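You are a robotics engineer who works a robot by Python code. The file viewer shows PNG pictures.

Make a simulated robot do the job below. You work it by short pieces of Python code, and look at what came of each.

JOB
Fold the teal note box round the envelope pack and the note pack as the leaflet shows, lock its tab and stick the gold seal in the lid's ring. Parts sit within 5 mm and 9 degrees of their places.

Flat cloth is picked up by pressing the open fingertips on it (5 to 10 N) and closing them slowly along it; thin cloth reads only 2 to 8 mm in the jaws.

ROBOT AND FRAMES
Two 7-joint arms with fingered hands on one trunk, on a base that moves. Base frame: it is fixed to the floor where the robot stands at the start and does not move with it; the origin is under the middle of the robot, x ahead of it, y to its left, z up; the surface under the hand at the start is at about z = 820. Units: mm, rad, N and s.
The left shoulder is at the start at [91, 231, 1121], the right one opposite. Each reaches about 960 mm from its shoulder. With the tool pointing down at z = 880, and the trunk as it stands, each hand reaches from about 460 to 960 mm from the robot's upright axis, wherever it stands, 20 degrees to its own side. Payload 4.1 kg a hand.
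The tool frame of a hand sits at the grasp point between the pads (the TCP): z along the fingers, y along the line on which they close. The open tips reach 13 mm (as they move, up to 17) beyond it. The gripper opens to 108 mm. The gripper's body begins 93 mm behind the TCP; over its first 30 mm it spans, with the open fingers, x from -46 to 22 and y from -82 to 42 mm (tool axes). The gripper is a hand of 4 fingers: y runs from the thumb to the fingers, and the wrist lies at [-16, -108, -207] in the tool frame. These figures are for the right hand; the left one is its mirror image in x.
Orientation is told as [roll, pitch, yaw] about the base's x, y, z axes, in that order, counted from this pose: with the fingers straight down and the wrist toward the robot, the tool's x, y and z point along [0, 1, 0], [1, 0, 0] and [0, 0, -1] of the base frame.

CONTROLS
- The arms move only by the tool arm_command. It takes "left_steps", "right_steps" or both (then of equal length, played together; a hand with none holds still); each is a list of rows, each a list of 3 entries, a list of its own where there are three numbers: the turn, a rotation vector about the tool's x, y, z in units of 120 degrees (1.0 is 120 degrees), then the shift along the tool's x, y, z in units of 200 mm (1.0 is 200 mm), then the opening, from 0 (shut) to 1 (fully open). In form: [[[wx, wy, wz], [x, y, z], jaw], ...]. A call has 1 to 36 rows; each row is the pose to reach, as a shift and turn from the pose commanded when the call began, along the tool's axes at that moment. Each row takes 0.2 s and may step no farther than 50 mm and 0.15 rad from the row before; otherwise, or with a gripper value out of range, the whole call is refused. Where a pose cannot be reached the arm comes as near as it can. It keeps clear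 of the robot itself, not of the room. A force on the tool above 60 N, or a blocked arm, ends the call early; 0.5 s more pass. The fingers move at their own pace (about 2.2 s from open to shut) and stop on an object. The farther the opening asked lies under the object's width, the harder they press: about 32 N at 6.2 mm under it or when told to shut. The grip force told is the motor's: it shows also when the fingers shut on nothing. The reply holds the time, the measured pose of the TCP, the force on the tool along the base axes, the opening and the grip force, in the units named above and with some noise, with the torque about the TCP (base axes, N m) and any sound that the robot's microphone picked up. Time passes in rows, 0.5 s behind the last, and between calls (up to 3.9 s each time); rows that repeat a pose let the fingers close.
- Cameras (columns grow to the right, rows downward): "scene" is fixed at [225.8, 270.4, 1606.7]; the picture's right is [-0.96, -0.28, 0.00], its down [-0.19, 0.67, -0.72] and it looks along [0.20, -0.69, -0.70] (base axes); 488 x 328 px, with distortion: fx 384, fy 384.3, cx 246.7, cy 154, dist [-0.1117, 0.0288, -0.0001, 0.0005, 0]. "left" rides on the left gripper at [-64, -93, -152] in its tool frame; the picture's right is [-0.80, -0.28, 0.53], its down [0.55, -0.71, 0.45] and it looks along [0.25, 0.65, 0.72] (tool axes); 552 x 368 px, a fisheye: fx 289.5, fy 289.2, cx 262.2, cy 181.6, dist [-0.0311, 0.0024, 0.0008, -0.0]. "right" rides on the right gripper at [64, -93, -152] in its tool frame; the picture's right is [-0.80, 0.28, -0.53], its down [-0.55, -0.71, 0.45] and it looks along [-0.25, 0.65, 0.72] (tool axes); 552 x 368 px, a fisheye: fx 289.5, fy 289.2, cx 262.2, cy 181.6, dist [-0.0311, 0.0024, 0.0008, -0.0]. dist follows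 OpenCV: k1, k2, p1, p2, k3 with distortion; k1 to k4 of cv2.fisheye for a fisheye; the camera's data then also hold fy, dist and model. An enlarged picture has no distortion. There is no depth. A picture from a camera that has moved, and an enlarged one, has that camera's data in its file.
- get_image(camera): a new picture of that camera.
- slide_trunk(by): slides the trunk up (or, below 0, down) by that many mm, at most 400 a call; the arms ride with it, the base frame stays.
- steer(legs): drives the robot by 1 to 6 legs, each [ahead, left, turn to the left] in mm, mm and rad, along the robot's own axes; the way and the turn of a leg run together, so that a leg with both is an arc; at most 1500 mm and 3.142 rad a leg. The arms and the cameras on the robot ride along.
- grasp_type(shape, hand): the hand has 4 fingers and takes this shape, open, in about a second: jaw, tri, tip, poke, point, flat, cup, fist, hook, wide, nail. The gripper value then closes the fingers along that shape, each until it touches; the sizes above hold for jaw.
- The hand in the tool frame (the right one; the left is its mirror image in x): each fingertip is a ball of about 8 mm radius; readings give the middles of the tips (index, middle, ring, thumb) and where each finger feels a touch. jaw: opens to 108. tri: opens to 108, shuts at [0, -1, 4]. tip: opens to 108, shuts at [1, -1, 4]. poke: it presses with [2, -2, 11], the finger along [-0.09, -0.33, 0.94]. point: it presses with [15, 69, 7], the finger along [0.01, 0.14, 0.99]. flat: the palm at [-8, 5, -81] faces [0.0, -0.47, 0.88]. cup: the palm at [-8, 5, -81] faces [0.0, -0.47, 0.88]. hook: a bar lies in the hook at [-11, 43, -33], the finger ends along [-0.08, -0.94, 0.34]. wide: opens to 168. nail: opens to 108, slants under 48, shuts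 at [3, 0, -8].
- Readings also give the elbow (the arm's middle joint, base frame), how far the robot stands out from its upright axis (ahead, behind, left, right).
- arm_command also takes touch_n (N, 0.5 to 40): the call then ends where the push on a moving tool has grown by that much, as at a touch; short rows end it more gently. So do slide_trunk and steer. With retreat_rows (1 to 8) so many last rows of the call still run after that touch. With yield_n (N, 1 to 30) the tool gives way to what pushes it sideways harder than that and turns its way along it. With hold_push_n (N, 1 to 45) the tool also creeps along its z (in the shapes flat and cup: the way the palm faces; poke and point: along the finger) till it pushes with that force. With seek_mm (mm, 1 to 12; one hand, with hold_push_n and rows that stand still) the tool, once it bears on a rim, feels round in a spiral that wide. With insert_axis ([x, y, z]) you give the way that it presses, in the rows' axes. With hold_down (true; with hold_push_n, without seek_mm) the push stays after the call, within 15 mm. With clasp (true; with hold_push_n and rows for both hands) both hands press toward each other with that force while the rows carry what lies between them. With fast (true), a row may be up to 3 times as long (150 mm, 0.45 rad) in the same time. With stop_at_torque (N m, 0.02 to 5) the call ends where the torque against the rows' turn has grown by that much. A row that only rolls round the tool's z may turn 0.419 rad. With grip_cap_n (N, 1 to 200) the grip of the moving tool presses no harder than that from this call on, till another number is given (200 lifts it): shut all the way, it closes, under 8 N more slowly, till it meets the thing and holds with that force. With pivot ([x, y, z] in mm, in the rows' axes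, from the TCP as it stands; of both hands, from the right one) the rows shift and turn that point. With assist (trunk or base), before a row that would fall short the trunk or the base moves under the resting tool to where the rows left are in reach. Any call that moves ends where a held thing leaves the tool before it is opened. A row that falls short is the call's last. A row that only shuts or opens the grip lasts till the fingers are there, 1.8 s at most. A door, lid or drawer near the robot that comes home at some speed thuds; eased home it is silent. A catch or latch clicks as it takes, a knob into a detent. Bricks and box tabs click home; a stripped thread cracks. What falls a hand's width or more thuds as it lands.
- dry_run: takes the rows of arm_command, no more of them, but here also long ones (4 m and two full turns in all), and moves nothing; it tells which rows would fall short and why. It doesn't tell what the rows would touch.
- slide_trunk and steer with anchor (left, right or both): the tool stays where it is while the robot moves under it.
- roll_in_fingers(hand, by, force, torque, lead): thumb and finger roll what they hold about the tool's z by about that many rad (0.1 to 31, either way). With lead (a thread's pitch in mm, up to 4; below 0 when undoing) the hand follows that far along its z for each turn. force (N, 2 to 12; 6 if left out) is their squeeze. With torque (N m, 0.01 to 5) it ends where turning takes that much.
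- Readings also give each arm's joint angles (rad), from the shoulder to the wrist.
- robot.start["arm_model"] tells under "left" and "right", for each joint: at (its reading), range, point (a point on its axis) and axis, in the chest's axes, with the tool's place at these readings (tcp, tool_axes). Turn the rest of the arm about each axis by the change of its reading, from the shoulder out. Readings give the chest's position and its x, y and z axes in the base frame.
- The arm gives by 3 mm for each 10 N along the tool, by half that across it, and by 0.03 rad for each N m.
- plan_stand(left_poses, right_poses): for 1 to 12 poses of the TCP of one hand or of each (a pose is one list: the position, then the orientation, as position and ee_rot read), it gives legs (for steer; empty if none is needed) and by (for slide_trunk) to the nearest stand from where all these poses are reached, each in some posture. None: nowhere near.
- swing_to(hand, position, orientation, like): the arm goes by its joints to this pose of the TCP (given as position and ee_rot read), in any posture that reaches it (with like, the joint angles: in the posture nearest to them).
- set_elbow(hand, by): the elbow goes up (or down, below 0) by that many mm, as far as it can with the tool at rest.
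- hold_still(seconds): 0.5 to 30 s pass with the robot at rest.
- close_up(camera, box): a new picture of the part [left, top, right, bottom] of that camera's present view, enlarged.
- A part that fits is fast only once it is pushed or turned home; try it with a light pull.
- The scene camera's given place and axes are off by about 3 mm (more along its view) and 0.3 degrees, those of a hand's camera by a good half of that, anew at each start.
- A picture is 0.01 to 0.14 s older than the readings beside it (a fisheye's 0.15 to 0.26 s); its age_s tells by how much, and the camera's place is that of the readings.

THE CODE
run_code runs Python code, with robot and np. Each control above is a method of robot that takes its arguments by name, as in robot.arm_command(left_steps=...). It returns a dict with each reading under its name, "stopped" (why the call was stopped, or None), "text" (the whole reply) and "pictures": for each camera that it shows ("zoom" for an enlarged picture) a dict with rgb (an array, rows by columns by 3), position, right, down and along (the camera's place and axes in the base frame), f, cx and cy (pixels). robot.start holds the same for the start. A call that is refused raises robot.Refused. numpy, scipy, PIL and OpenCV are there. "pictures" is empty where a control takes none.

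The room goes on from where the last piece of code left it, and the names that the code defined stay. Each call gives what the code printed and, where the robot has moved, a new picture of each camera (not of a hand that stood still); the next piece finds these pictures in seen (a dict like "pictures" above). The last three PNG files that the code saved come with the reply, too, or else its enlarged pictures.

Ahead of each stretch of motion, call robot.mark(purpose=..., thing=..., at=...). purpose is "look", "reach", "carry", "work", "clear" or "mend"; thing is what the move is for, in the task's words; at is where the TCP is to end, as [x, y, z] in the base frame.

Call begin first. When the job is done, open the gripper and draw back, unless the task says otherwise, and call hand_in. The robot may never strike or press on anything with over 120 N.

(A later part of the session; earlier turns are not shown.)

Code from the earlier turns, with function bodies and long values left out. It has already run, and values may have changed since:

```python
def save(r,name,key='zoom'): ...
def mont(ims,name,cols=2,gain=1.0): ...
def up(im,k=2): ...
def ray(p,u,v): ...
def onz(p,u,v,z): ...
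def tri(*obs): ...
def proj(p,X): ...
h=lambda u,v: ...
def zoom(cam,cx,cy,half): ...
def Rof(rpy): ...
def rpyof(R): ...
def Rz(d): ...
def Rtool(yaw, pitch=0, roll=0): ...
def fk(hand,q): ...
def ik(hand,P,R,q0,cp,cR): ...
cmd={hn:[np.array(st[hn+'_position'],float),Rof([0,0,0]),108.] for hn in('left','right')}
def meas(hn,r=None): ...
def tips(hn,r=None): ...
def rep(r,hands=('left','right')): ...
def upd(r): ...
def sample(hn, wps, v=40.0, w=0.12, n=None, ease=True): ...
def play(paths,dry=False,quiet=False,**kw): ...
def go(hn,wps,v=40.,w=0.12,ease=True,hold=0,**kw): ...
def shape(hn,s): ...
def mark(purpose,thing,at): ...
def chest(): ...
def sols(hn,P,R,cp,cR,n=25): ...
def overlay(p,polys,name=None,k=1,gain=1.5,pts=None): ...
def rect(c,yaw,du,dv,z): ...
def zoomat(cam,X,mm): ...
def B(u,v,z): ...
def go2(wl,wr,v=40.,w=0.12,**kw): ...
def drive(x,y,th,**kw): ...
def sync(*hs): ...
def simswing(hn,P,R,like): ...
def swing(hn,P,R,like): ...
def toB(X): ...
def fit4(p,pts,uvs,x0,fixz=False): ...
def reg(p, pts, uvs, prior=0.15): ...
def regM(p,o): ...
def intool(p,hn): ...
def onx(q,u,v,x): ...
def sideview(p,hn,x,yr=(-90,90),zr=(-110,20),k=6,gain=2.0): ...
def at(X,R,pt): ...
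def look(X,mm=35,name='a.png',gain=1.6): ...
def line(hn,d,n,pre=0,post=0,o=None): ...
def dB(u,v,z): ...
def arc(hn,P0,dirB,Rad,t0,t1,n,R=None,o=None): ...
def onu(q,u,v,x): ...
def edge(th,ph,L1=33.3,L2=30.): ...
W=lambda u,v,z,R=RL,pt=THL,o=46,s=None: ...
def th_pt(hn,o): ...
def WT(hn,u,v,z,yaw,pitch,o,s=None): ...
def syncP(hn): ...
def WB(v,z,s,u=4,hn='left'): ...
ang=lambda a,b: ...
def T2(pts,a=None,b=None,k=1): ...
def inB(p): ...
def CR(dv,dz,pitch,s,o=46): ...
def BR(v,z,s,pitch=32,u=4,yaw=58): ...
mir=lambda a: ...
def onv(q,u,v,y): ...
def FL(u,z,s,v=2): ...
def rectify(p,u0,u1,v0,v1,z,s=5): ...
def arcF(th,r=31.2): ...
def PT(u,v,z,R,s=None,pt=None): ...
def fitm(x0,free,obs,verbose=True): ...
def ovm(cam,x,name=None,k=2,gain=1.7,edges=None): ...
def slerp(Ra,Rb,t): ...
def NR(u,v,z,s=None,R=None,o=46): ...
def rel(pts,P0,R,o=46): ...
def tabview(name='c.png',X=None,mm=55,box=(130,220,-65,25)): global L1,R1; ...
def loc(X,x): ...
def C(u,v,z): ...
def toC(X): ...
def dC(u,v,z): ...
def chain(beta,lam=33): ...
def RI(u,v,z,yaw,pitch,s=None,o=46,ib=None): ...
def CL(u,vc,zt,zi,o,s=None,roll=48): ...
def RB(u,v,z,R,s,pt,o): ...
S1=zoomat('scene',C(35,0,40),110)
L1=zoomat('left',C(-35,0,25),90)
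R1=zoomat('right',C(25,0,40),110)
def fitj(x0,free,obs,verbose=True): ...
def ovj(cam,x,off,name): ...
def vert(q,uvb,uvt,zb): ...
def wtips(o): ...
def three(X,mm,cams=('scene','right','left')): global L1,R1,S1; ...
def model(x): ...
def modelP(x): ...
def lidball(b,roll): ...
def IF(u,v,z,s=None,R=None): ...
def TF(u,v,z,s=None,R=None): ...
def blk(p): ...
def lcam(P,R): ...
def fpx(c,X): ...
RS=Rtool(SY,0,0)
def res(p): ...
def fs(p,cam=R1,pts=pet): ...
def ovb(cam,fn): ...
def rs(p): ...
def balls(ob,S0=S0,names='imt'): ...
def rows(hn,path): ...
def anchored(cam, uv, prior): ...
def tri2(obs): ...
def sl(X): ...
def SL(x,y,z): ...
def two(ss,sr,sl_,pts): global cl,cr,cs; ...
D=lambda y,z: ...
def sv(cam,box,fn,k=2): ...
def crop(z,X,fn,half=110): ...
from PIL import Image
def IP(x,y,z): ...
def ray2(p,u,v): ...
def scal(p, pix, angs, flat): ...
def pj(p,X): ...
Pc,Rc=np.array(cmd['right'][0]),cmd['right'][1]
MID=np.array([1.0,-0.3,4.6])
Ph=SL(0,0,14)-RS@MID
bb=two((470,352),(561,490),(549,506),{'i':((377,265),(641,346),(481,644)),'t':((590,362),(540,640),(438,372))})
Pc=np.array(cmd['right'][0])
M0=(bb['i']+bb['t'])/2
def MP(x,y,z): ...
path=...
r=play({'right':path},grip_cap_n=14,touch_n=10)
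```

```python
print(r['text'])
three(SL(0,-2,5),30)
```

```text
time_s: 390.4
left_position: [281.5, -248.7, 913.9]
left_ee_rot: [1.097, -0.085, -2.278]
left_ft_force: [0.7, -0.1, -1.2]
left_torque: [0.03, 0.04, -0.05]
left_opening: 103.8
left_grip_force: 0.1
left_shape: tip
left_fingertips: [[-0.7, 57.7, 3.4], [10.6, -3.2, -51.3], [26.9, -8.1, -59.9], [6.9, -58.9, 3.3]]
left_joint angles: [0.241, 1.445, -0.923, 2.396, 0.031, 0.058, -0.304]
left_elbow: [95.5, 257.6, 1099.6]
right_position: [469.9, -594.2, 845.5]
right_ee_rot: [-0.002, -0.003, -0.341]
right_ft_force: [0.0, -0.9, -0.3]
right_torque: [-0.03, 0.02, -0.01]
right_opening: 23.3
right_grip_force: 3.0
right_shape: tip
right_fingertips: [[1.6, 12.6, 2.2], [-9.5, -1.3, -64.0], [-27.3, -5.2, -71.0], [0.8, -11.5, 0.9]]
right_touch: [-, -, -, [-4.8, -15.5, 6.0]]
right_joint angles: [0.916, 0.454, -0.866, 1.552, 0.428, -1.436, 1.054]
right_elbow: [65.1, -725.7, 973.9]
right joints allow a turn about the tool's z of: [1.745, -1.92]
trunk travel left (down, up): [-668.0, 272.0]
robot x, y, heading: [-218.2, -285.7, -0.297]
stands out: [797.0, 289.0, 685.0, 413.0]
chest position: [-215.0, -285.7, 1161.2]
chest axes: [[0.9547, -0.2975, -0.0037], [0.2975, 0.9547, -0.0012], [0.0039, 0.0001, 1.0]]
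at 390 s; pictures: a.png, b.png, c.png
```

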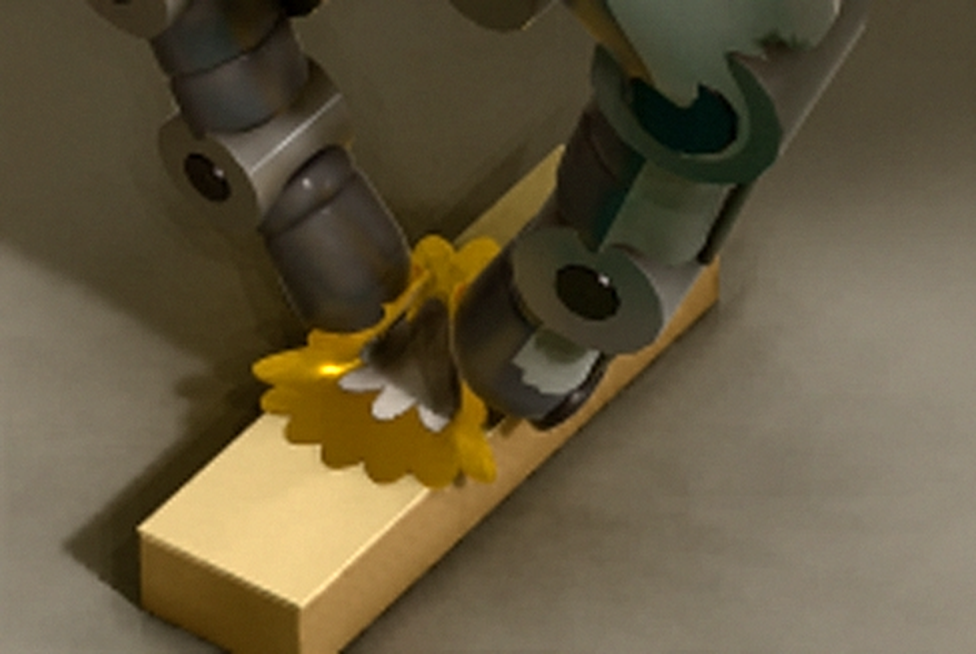

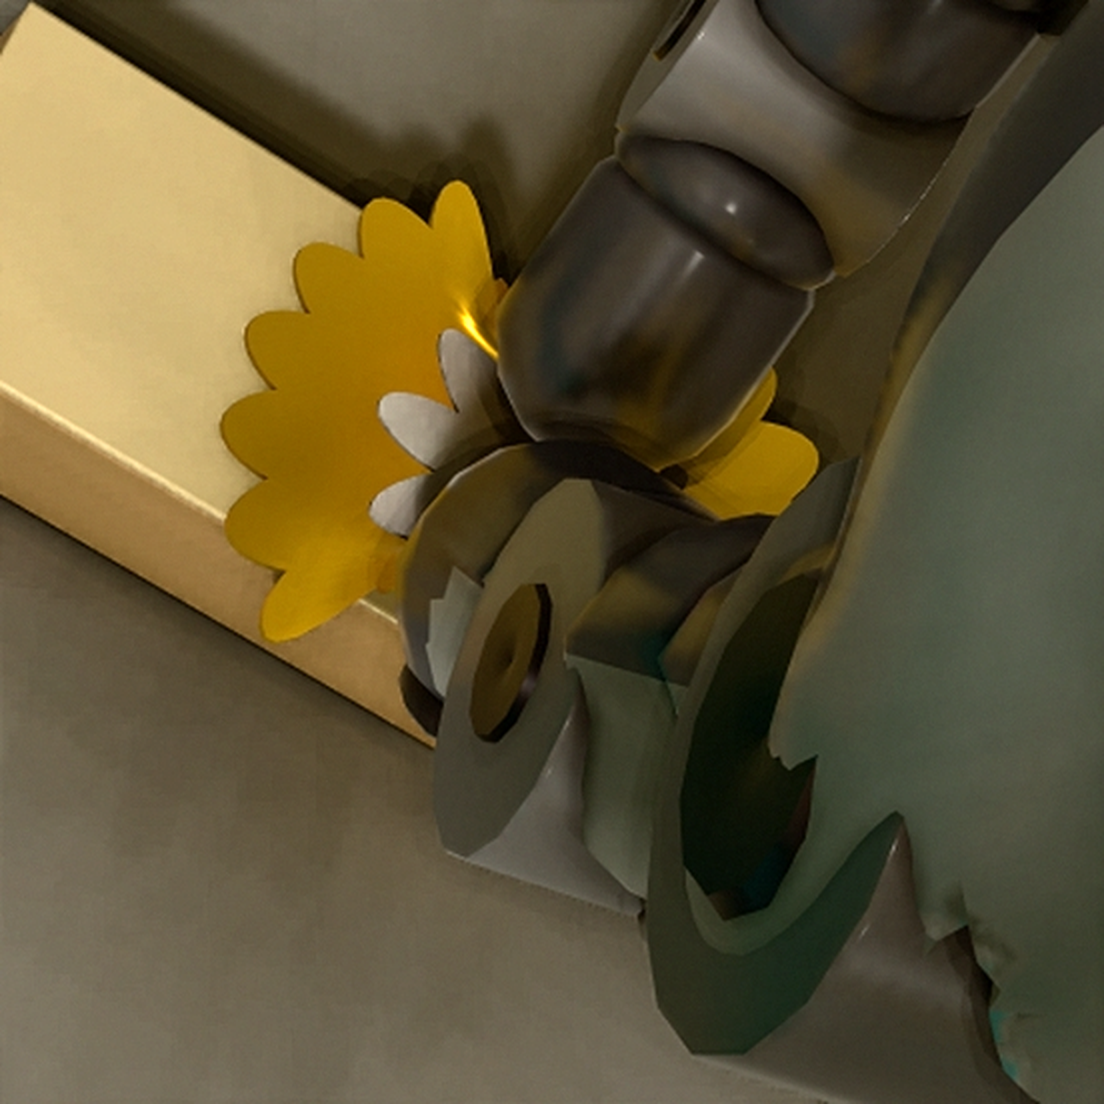

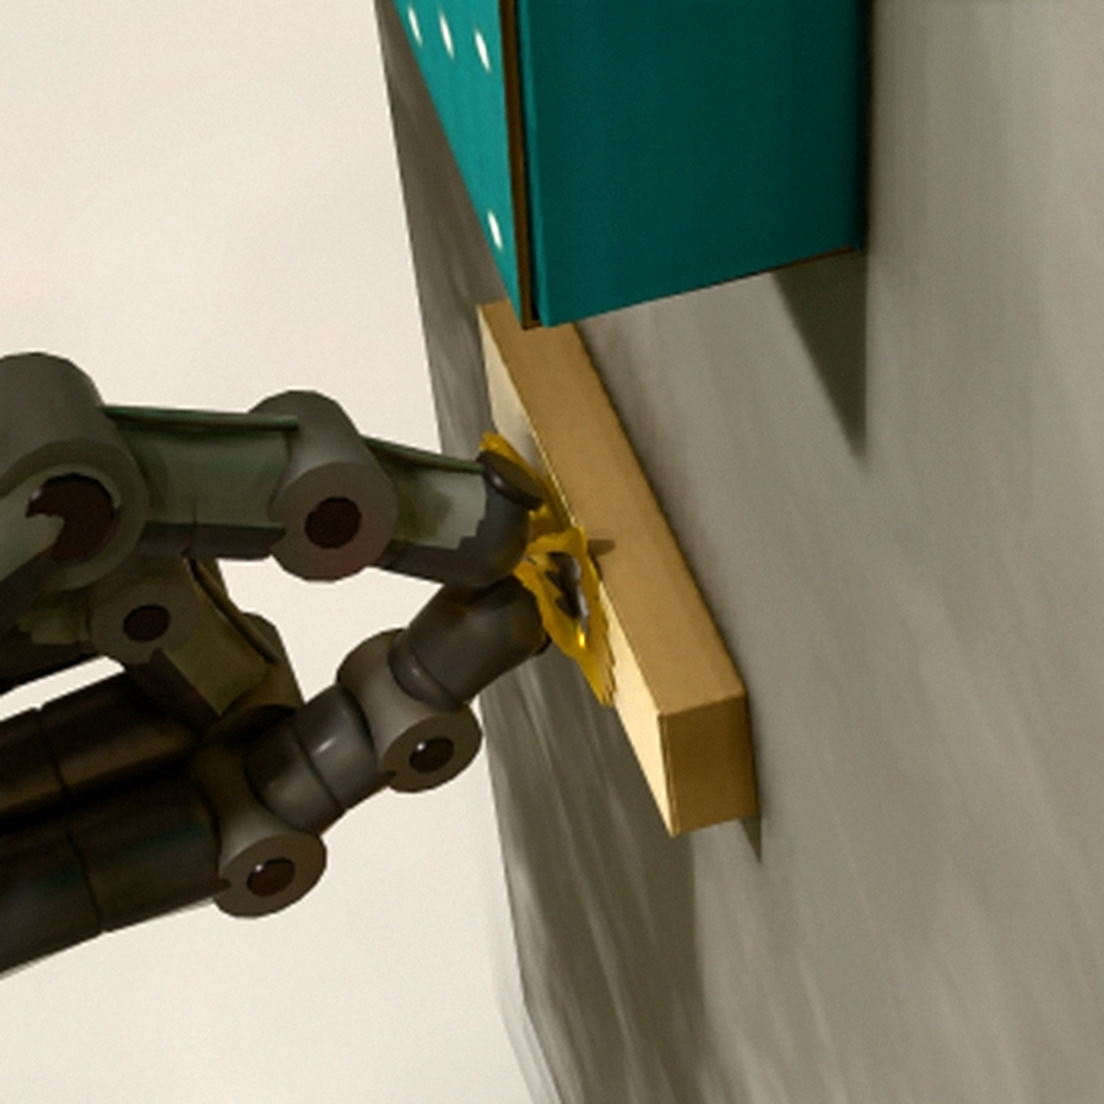

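```python
three(SL(10,-2,3),42)
for p in (S1,R1,L1):
    print([np.round(pj(p,SL(*q))).tolist() for q in ((39.5,10.8,-0.9),(39.5,-10.8,-0.9),(-39.5,10.8,-0.9),(-39.5,-10.8,-0.9),(20,0,-0.5))])
```

```text
[[277.0, 432.0], [411.0, 497.0], [628.0, 116.0], [759.0, 176.0], [432.0, 381.0]]
[[321.0, 219.0], [205.0, 426.0], [1043.0, 678.0], [989.0, 897.0], [467.0, 441.0]]
[[653.0, 765.0], [639.0, 645.0], [473.0, 350.0], [458.0, 237.0], [594.0, 595.0]]
at 390 s; pictures: a.png, b.png, c.png
```

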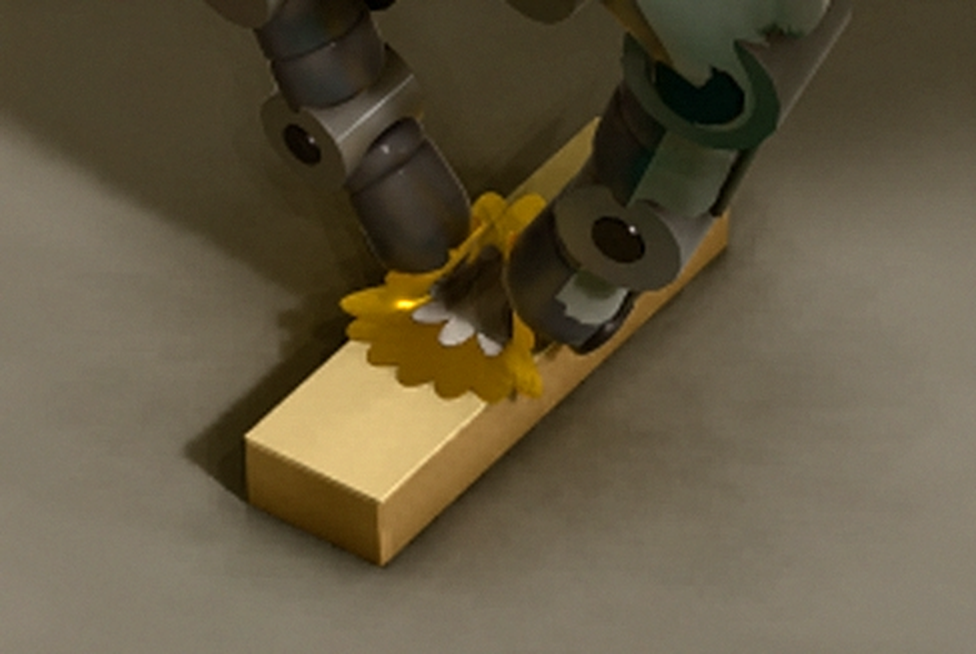

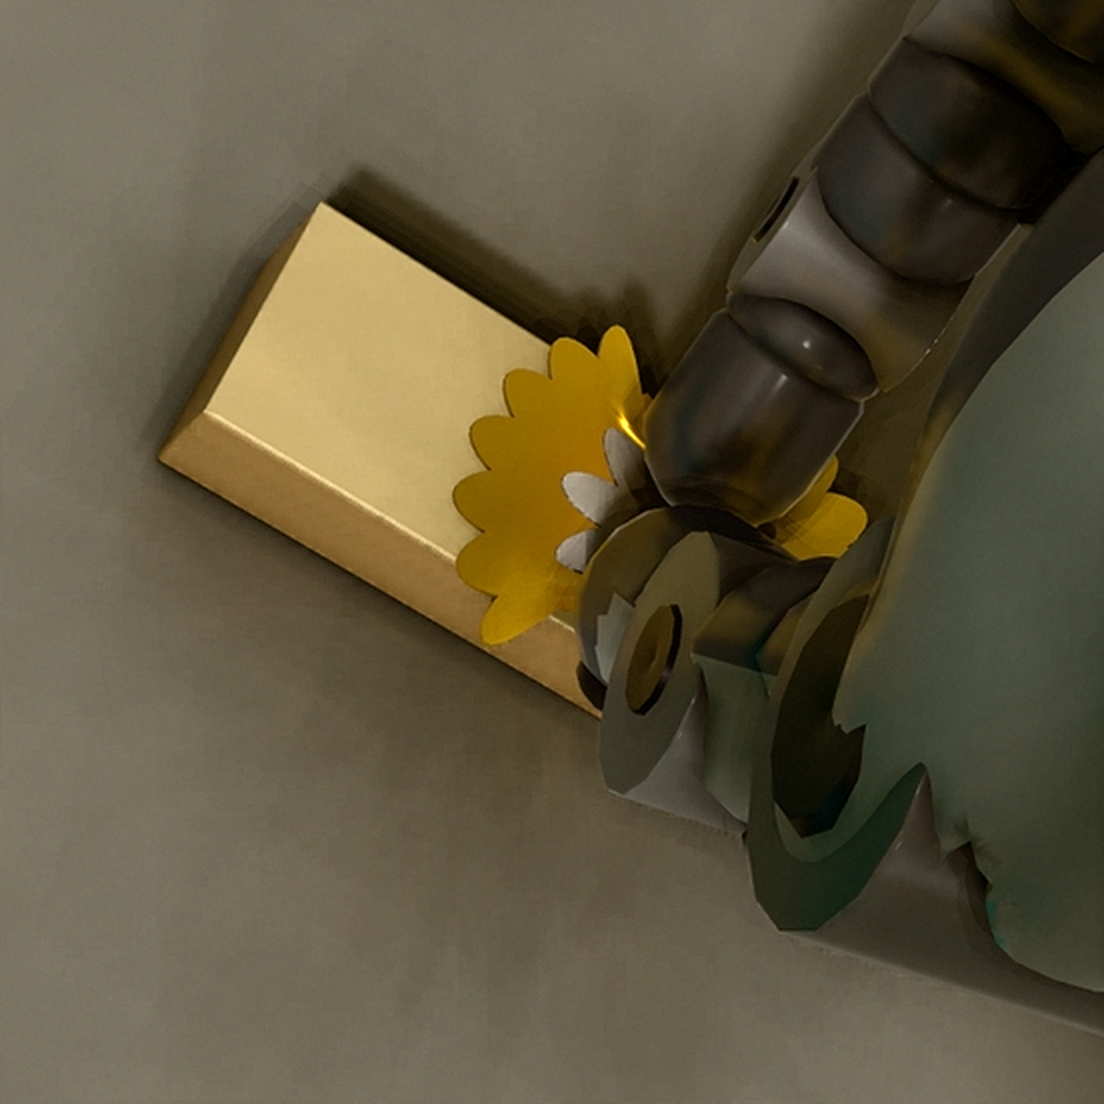

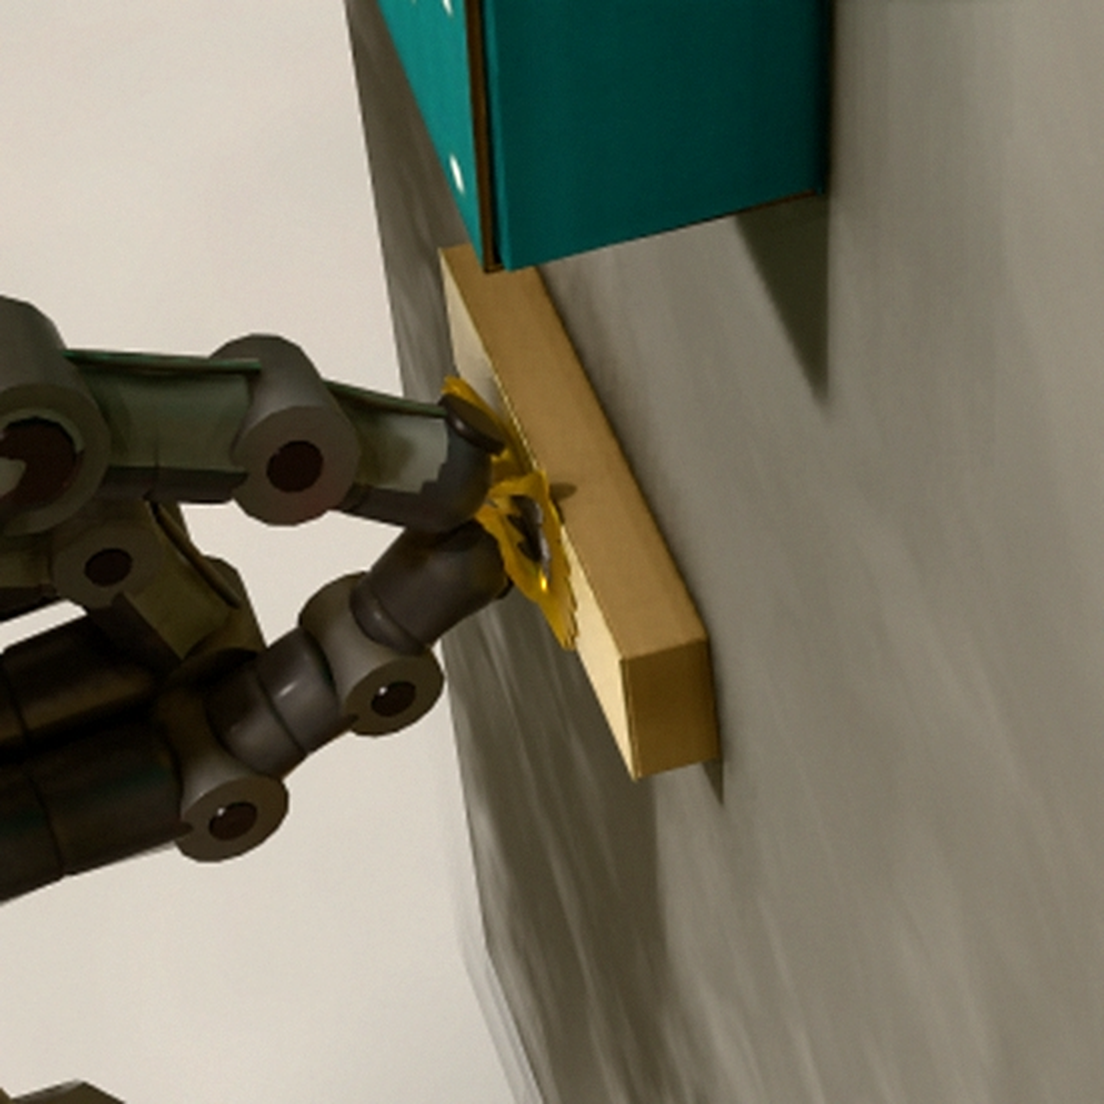

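```python
from scipy.optimize import least_squares
def calib(p,pix,X):
    o=sl(p['position']); dirs=[]
    for u,v in pix:
        P,d=ray2(p,u,v); dirs.append(sl(P+d)-sl(P))
    f=lambda dd: np.concatenate([np.cross(np.array(x)-(o+dd),d) for x,d in zip(X,dirs)]+[dd*0.05])
    s=least_squares(f,np.zeros(3)); return o+s.x
def dl(p,u,v):
    P,d=ray2(p,u,v); return sl(P+d)-sl(P)
def tri(obs):
    A=np.zeros((3,3)); b=np.zeros(3)
    for o,d in obs:
        M=np.eye(3)-np.outer(d,d); A+=M; b+=M@o
    X=np.linalg.solve(A,b); return X,max(np.linalg.norm(np.cross(X-o,d)) for o,d in obs)
RC=[(39.5,10.8,-0.9),(39.5,-10.8,-0.9),(39.5,-10.8,-12.1)]
oS=calib(S1,[(246,436),(382,499),(383,566)],RC)
oR=calib(R1,[(321,203),(206,410),(160,459)],RC)
oL=calib(L1,[(635,779),(621,659),(706,638)],RC)
print(oS-sl(S1['position']),oR-sl(R1['position']),oL-sl(L1['position']))
prs={'54':((340,303),(614,325)),'36':((346,333),(560,339)),'18':((367,362),(508,374)),'0':((400,384),(470,426)),'-18':((441,397),(453,491)),'-36':((487,401),(456,566)),'-54':((538,396),(485,642)),
'p18':((412,318),(612,428)),'p-18':((443,343),(563,480)),'p-54':((491,354),(556,555)),'e1':((489,193),(832,458)),'e2':((532,196),(866,517)),'index':((421,227),(733,450)),'thumb':((558,295),(665,600))}
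for k,(a,b) in prs.items():
    X,e=tri([(oS,dl(S1,*a)),(oR,dl(R1,*b))]); print(k,np.round(X,1),round(e,2),'r',round(np.hypot(X[0],X[1]),1),'ang',round(np.degrees(np.arctan2(X[1],X[0]))))
for k,(a,b) in {'index':((421,227),(462,560)),'thumb':((558,295),(443,474)),'e2':((532,196),(447,378))}.items():
    X,e=tri([(oS,dl(S1,*a)),(oL,dl(L1,*b))]); print(k,np.round(X,1),round(e,2))
```

```text
[-3.4 -2.2 -0.7] [-0.7 -0.7 -1. ] [-0.1 -1.5 -2.5]
54 [12.  16.2 -0.3] 0.09 r 20.2 ang 53
36 [15.8 12.3 -0.9] 0.11 r 20.1 ang 38
18 [18.7  6.7 -1.1] 0.15 r 19.9 ang 20
0 [19.8  0.5 -0.9] 0.19 r 19.8 ang 1
-18 [18.9 -5.5 -0.8] 0.21 r 19.6 ang -16
-36 [ 16.1 -10.9  -0.7] 0.3 r 19.4 ang -34
-54 [ 11.3 -15.5  -0.8] 0.09 r 19.1 ang -54
p18 [ 8.4  7.2 -0.8] 0.09 r 11.1 ang 41
p-18 [10.9  0.2  0.1] 0.12 r 10.9 ang 1
p-54 [ 8.8 -6.1 -0. ] 0.07 r 10.8 ang -35
e1 [-5.6  5.9 13.1] 1.42 r 8.1 ang 133
e2 [-11.6   3.9  10.1] 2.16 r 12.2 ang 161
index [-0.8 10.6  5.2] 1.95 r 10.6 ang 94
thumb [  1.7 -10.5   8.3] 1.2 r 10.6 ang -81
index [0.8 9.1 9.4] 1.71
thumb [  5.3 -14.2  11.8] 0.06
e2 [-22.7   3.9   2.4] 5.19
at 390 s; pictures: none, as the robot has not moved
```

```python
import cv2
def pjo(p,o,q):
    # project SL point q with calibrated SL camera origin o
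    X=np.array(p['position'])+(SL(*q)-SL(*o)); return pj(p,X)
def overlay(p,o,fn,box,k):
    im=Image.fromarray(p['rgb']); W,H=im.size
    im=im.crop([b//2 for b in box]).resize(((box[2]-box[0])*k,(box[3]-box[1])*k),Image.BICUBIC)
    a=np.array(im).astype(float); a=255*(a/255)**0.6; a=a.astype(np.uint8).copy()
    for rr_,col in ((20,(0,255,255)),(7,(255,0,0))):
        for t in range(0,360,18):
            u,v=pjo(p,o,(rr_*np.cos(np.radians(t)),rr_*np.sin(np.radians(t)),-0.5))
            cv2.circle(a,(int((u-box[0])*k),int((v-box[1])*k)),3,col,-1)
    Image.fromarray(a).save(fn)
overlay(L1,oL,'c.png',[400,340,660,680],3)
overlay(S1,oS,'a.png',[320,160,660,430],3)
overlay(R1,oR,'b.png',[430,300,900,720],2)
```

```text
at 390 s; pictures: c.png, a.png, b.png
```

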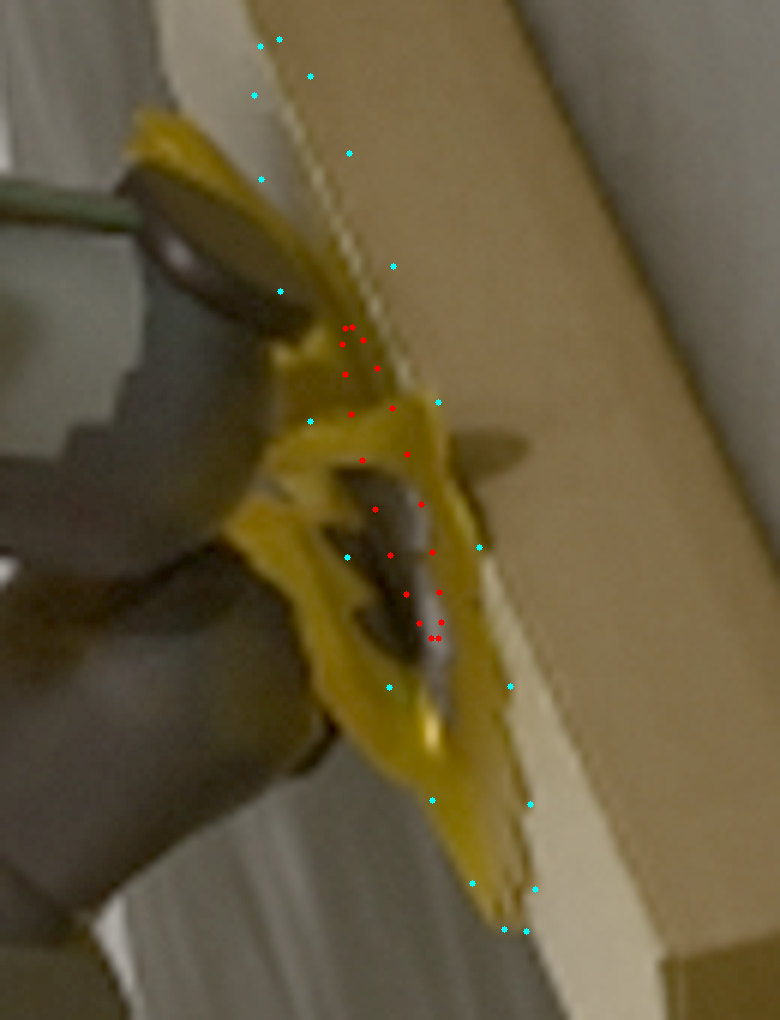

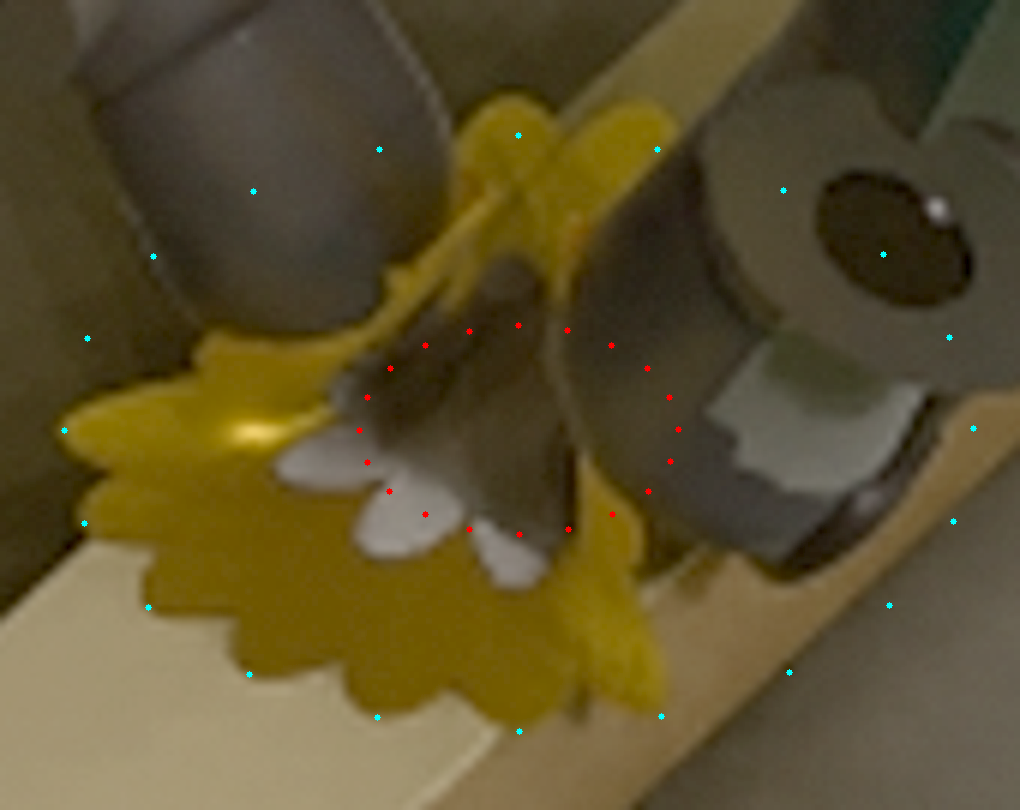

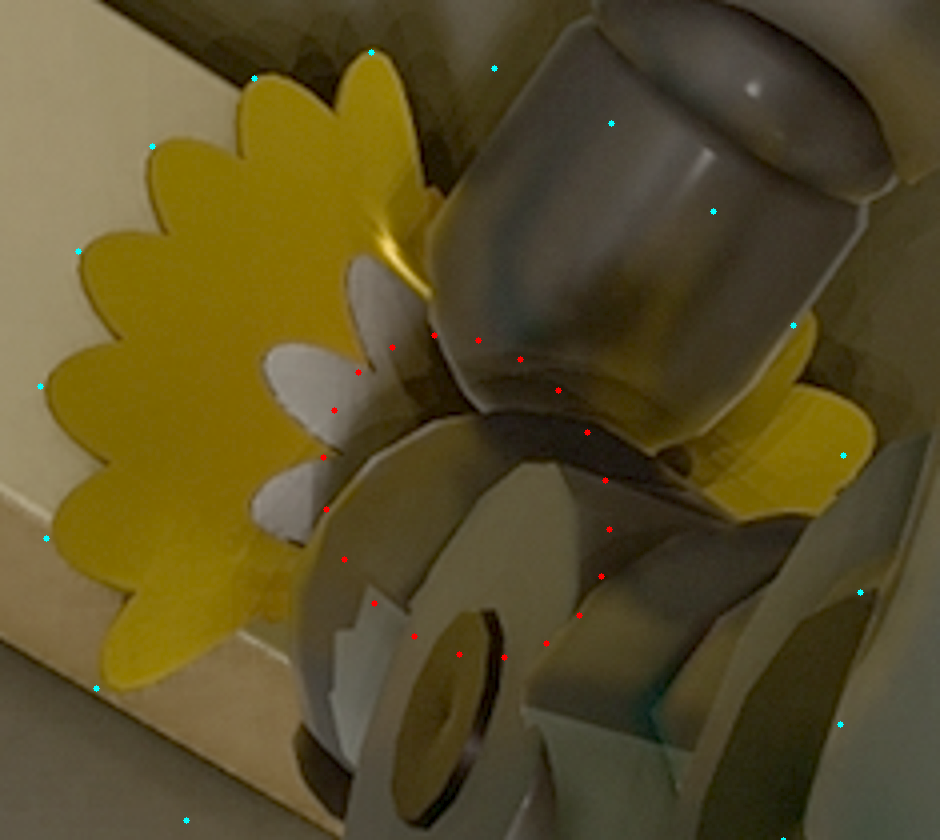

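```python
Pc=np.array(cmd['right'][0])
mark('reach','gold seal',Pc)
r=play({'right':[(Pc,RS,0)]*7},grip_cap_n=14)
three(SL(5,-2,4),45)
```

```text
t 392.3 stopped None
right [469.6, -594.0, 845.5] rot [ -0.1  -0.2 -19.5] F [-0.1, -0.2, 0.5] T [0.01, -0.03, -0.03] open 21.8 grip 6.3
   tips [[0.6, 12.7, 1.3], [-9.5, -2.9, -63.0], [-27.4, -4.6, -70.5], [0.8, -11.5, 0.9]] cmd-meas [ 5.7  1.  -2.2]
  > left_mean force: [-0.05, 0.16, -0.05]
  > right_mean force: [0.25, -0.11, 0.12]
  > right_touch: [-, -, -, [-4.4, -14.9, 5.8]]
  > right joints allow a turn about the tool's z of: [1.745, -1.92]
at 392 s; pictures: scene, a.png, b.png, c.png
```

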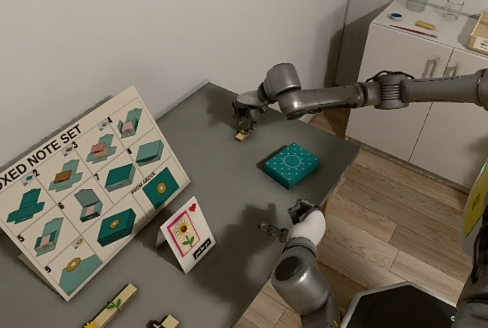

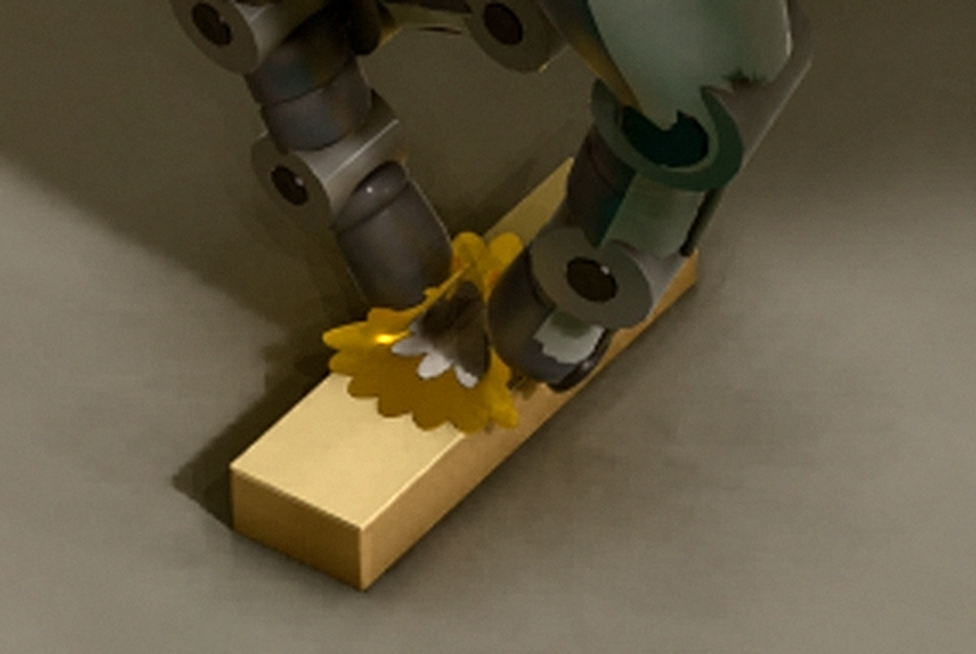

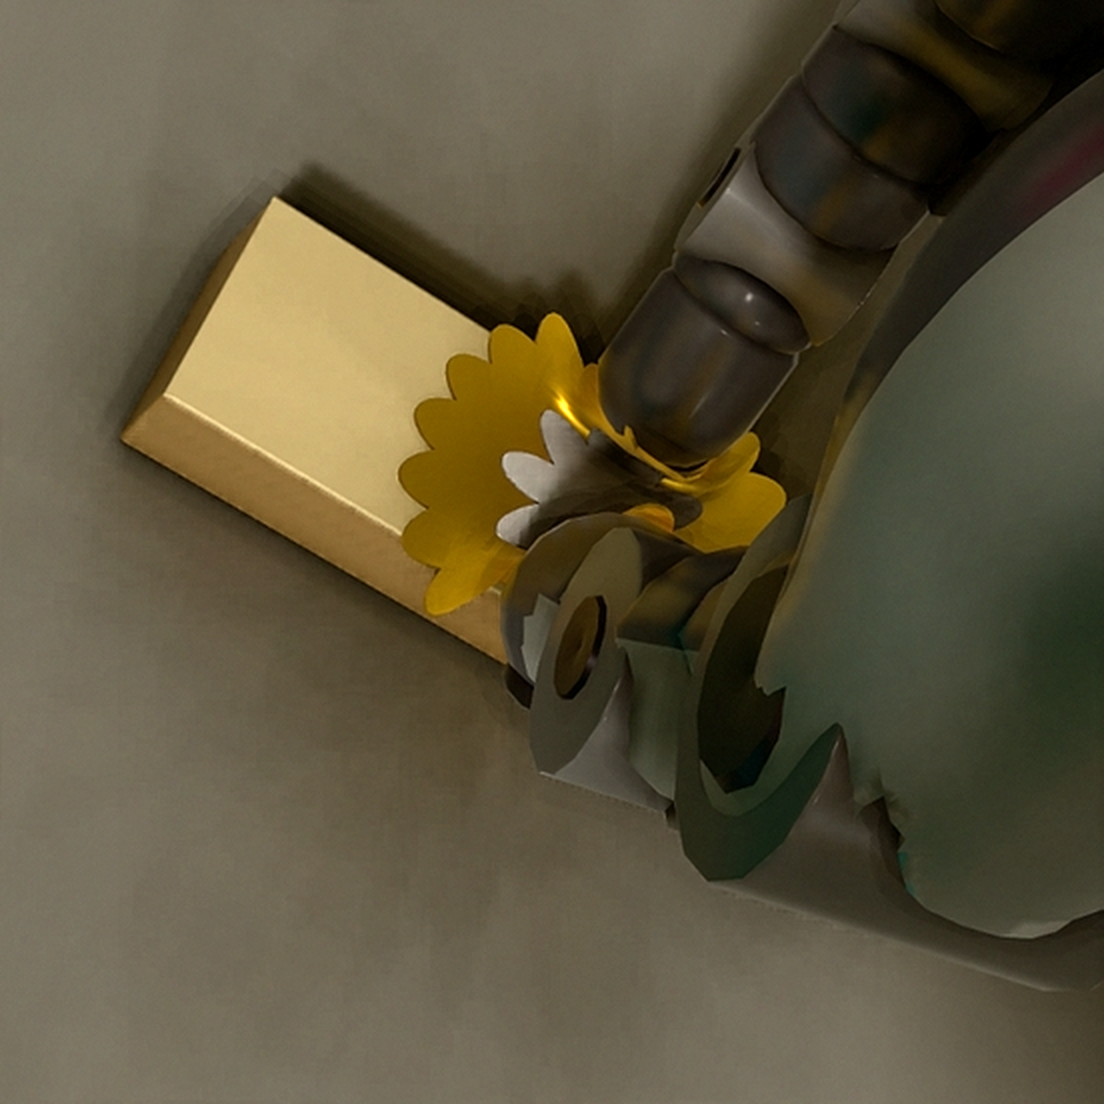

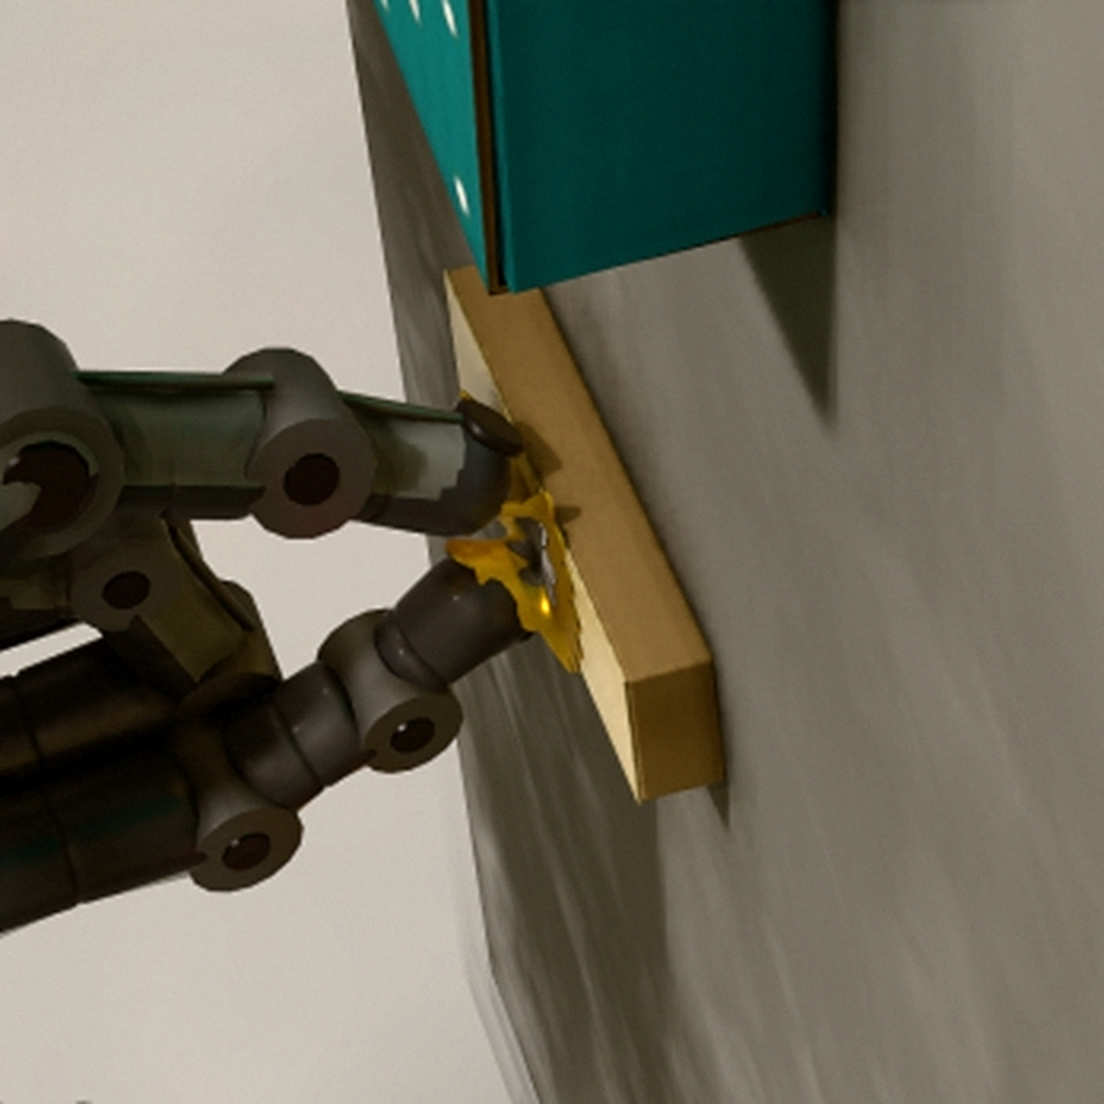

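```python
r=robot.hold_still(seconds=1.0); rep(upd(r),('right',))
three(SL(5,-2,4),45)
```

```text
t 393.3 stopped None
right [469.6, -594.0, 845.5] rot [ -0.1  -0.2 -19.5] F [0.7, 0.7, -0.5] T [-0.03, -0.01, 0.01] open 21.8 grip 6.7
   tips [[0.6, 12.7, 1.3], [-9.5, -2.9, -63.0], [-27.4, -4.6, -70.5], [0.8, -11.5, 0.9]] cmd-meas [ 5.7  1.  -2.2]
  > left_mean force: [0.15, 0.01, -0.25]
  > right_mean force: [0.09, -0.39, -0.01]
  > right_touch: [-, -, -, [-4.2, -14.8, 6.1]]
at 393 s; pictures: scene, a.png, b.png, c.png
```

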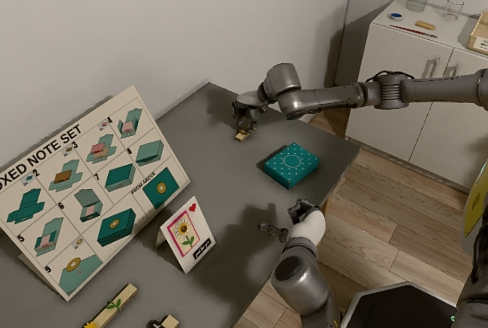

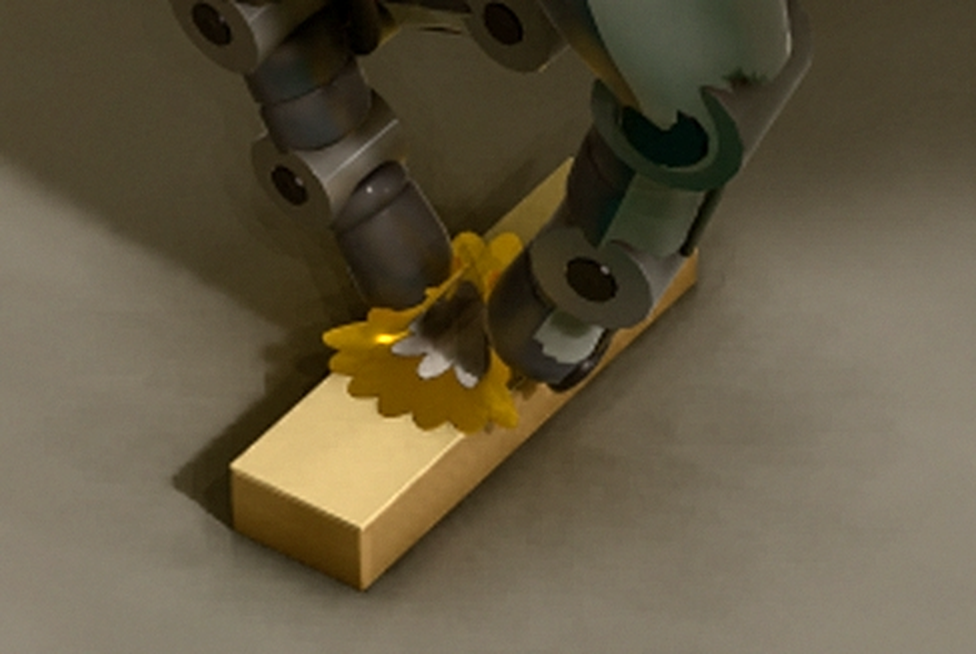

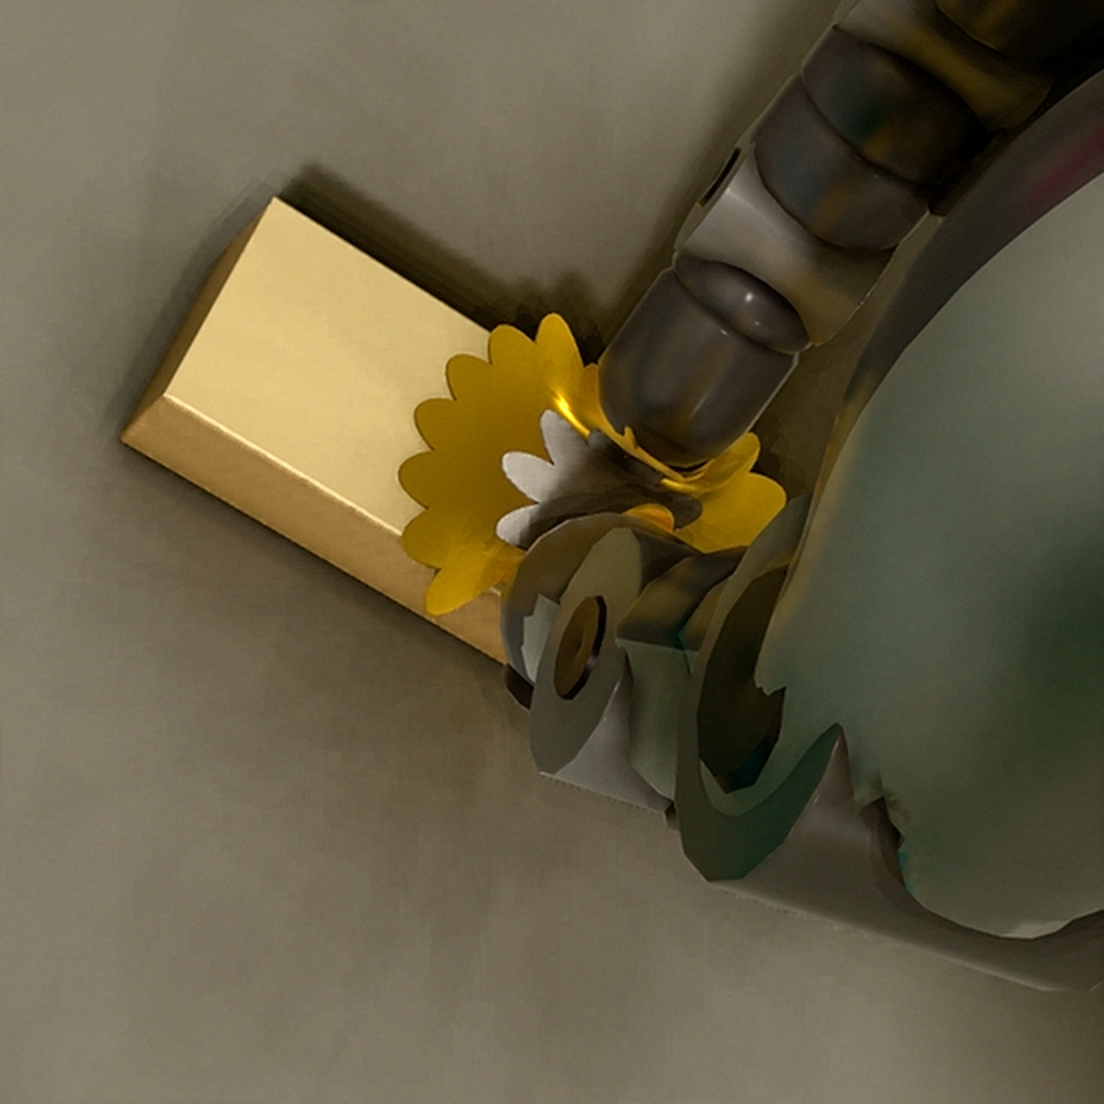

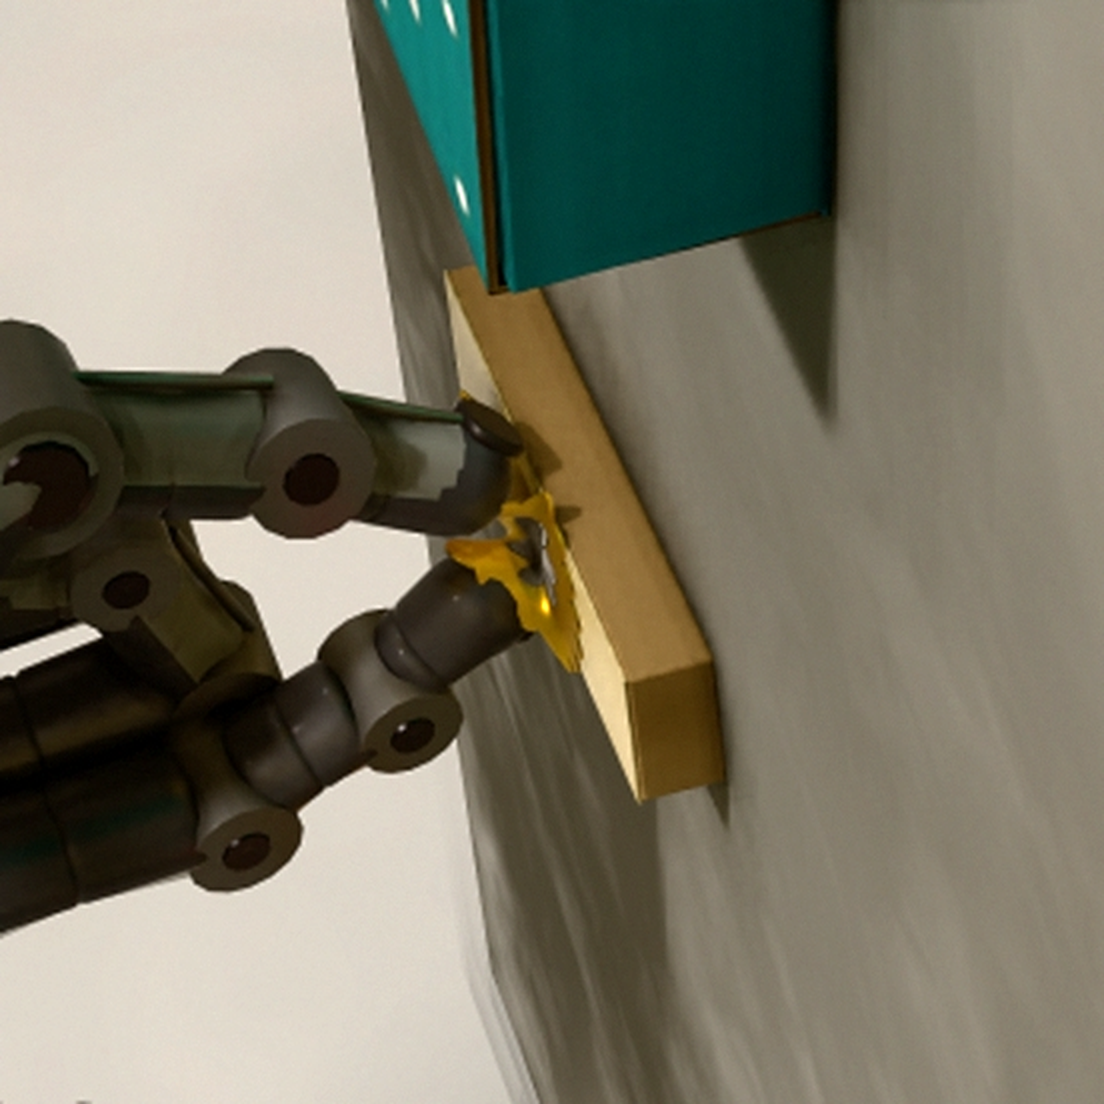

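```python
Pc=np.array(cmd['right'][0])
path=[(Pc+np.array([0,0,2.*k]),RS,0) for k in range(1,4)]
mark('work','gold seal',path[-1][0])
r=play({'right':path},grip_cap_n=14)
print([l for l in r['text'].split('\n') if 'sound' in l.lower() or 'hear' in l.lower()])
three(SL(5,-2,4),45)
```

```text
t 394.4 stopped None
right [471.5, -591.7, 849.3] rot [ -0.1  -0.2 -19.6] F [-0.1, -0.7, -0.3] T [0.02, 0.02, -0.04] open 17.7 grip 0.1
   tips [[0.2, 16.3, 4.3], [-9.4, -4.6, -57.0], [-26.6, -7.5, -65.0], [0.3, -13.5, 1.9]] cmd-meas [ 3.8 -1.3  0. ]
  > right joints allow a turn about the tool's z of: [1.745, -1.92]
[]
at 394 s; pictures: scene, right, a.png, b.png, c.png
```

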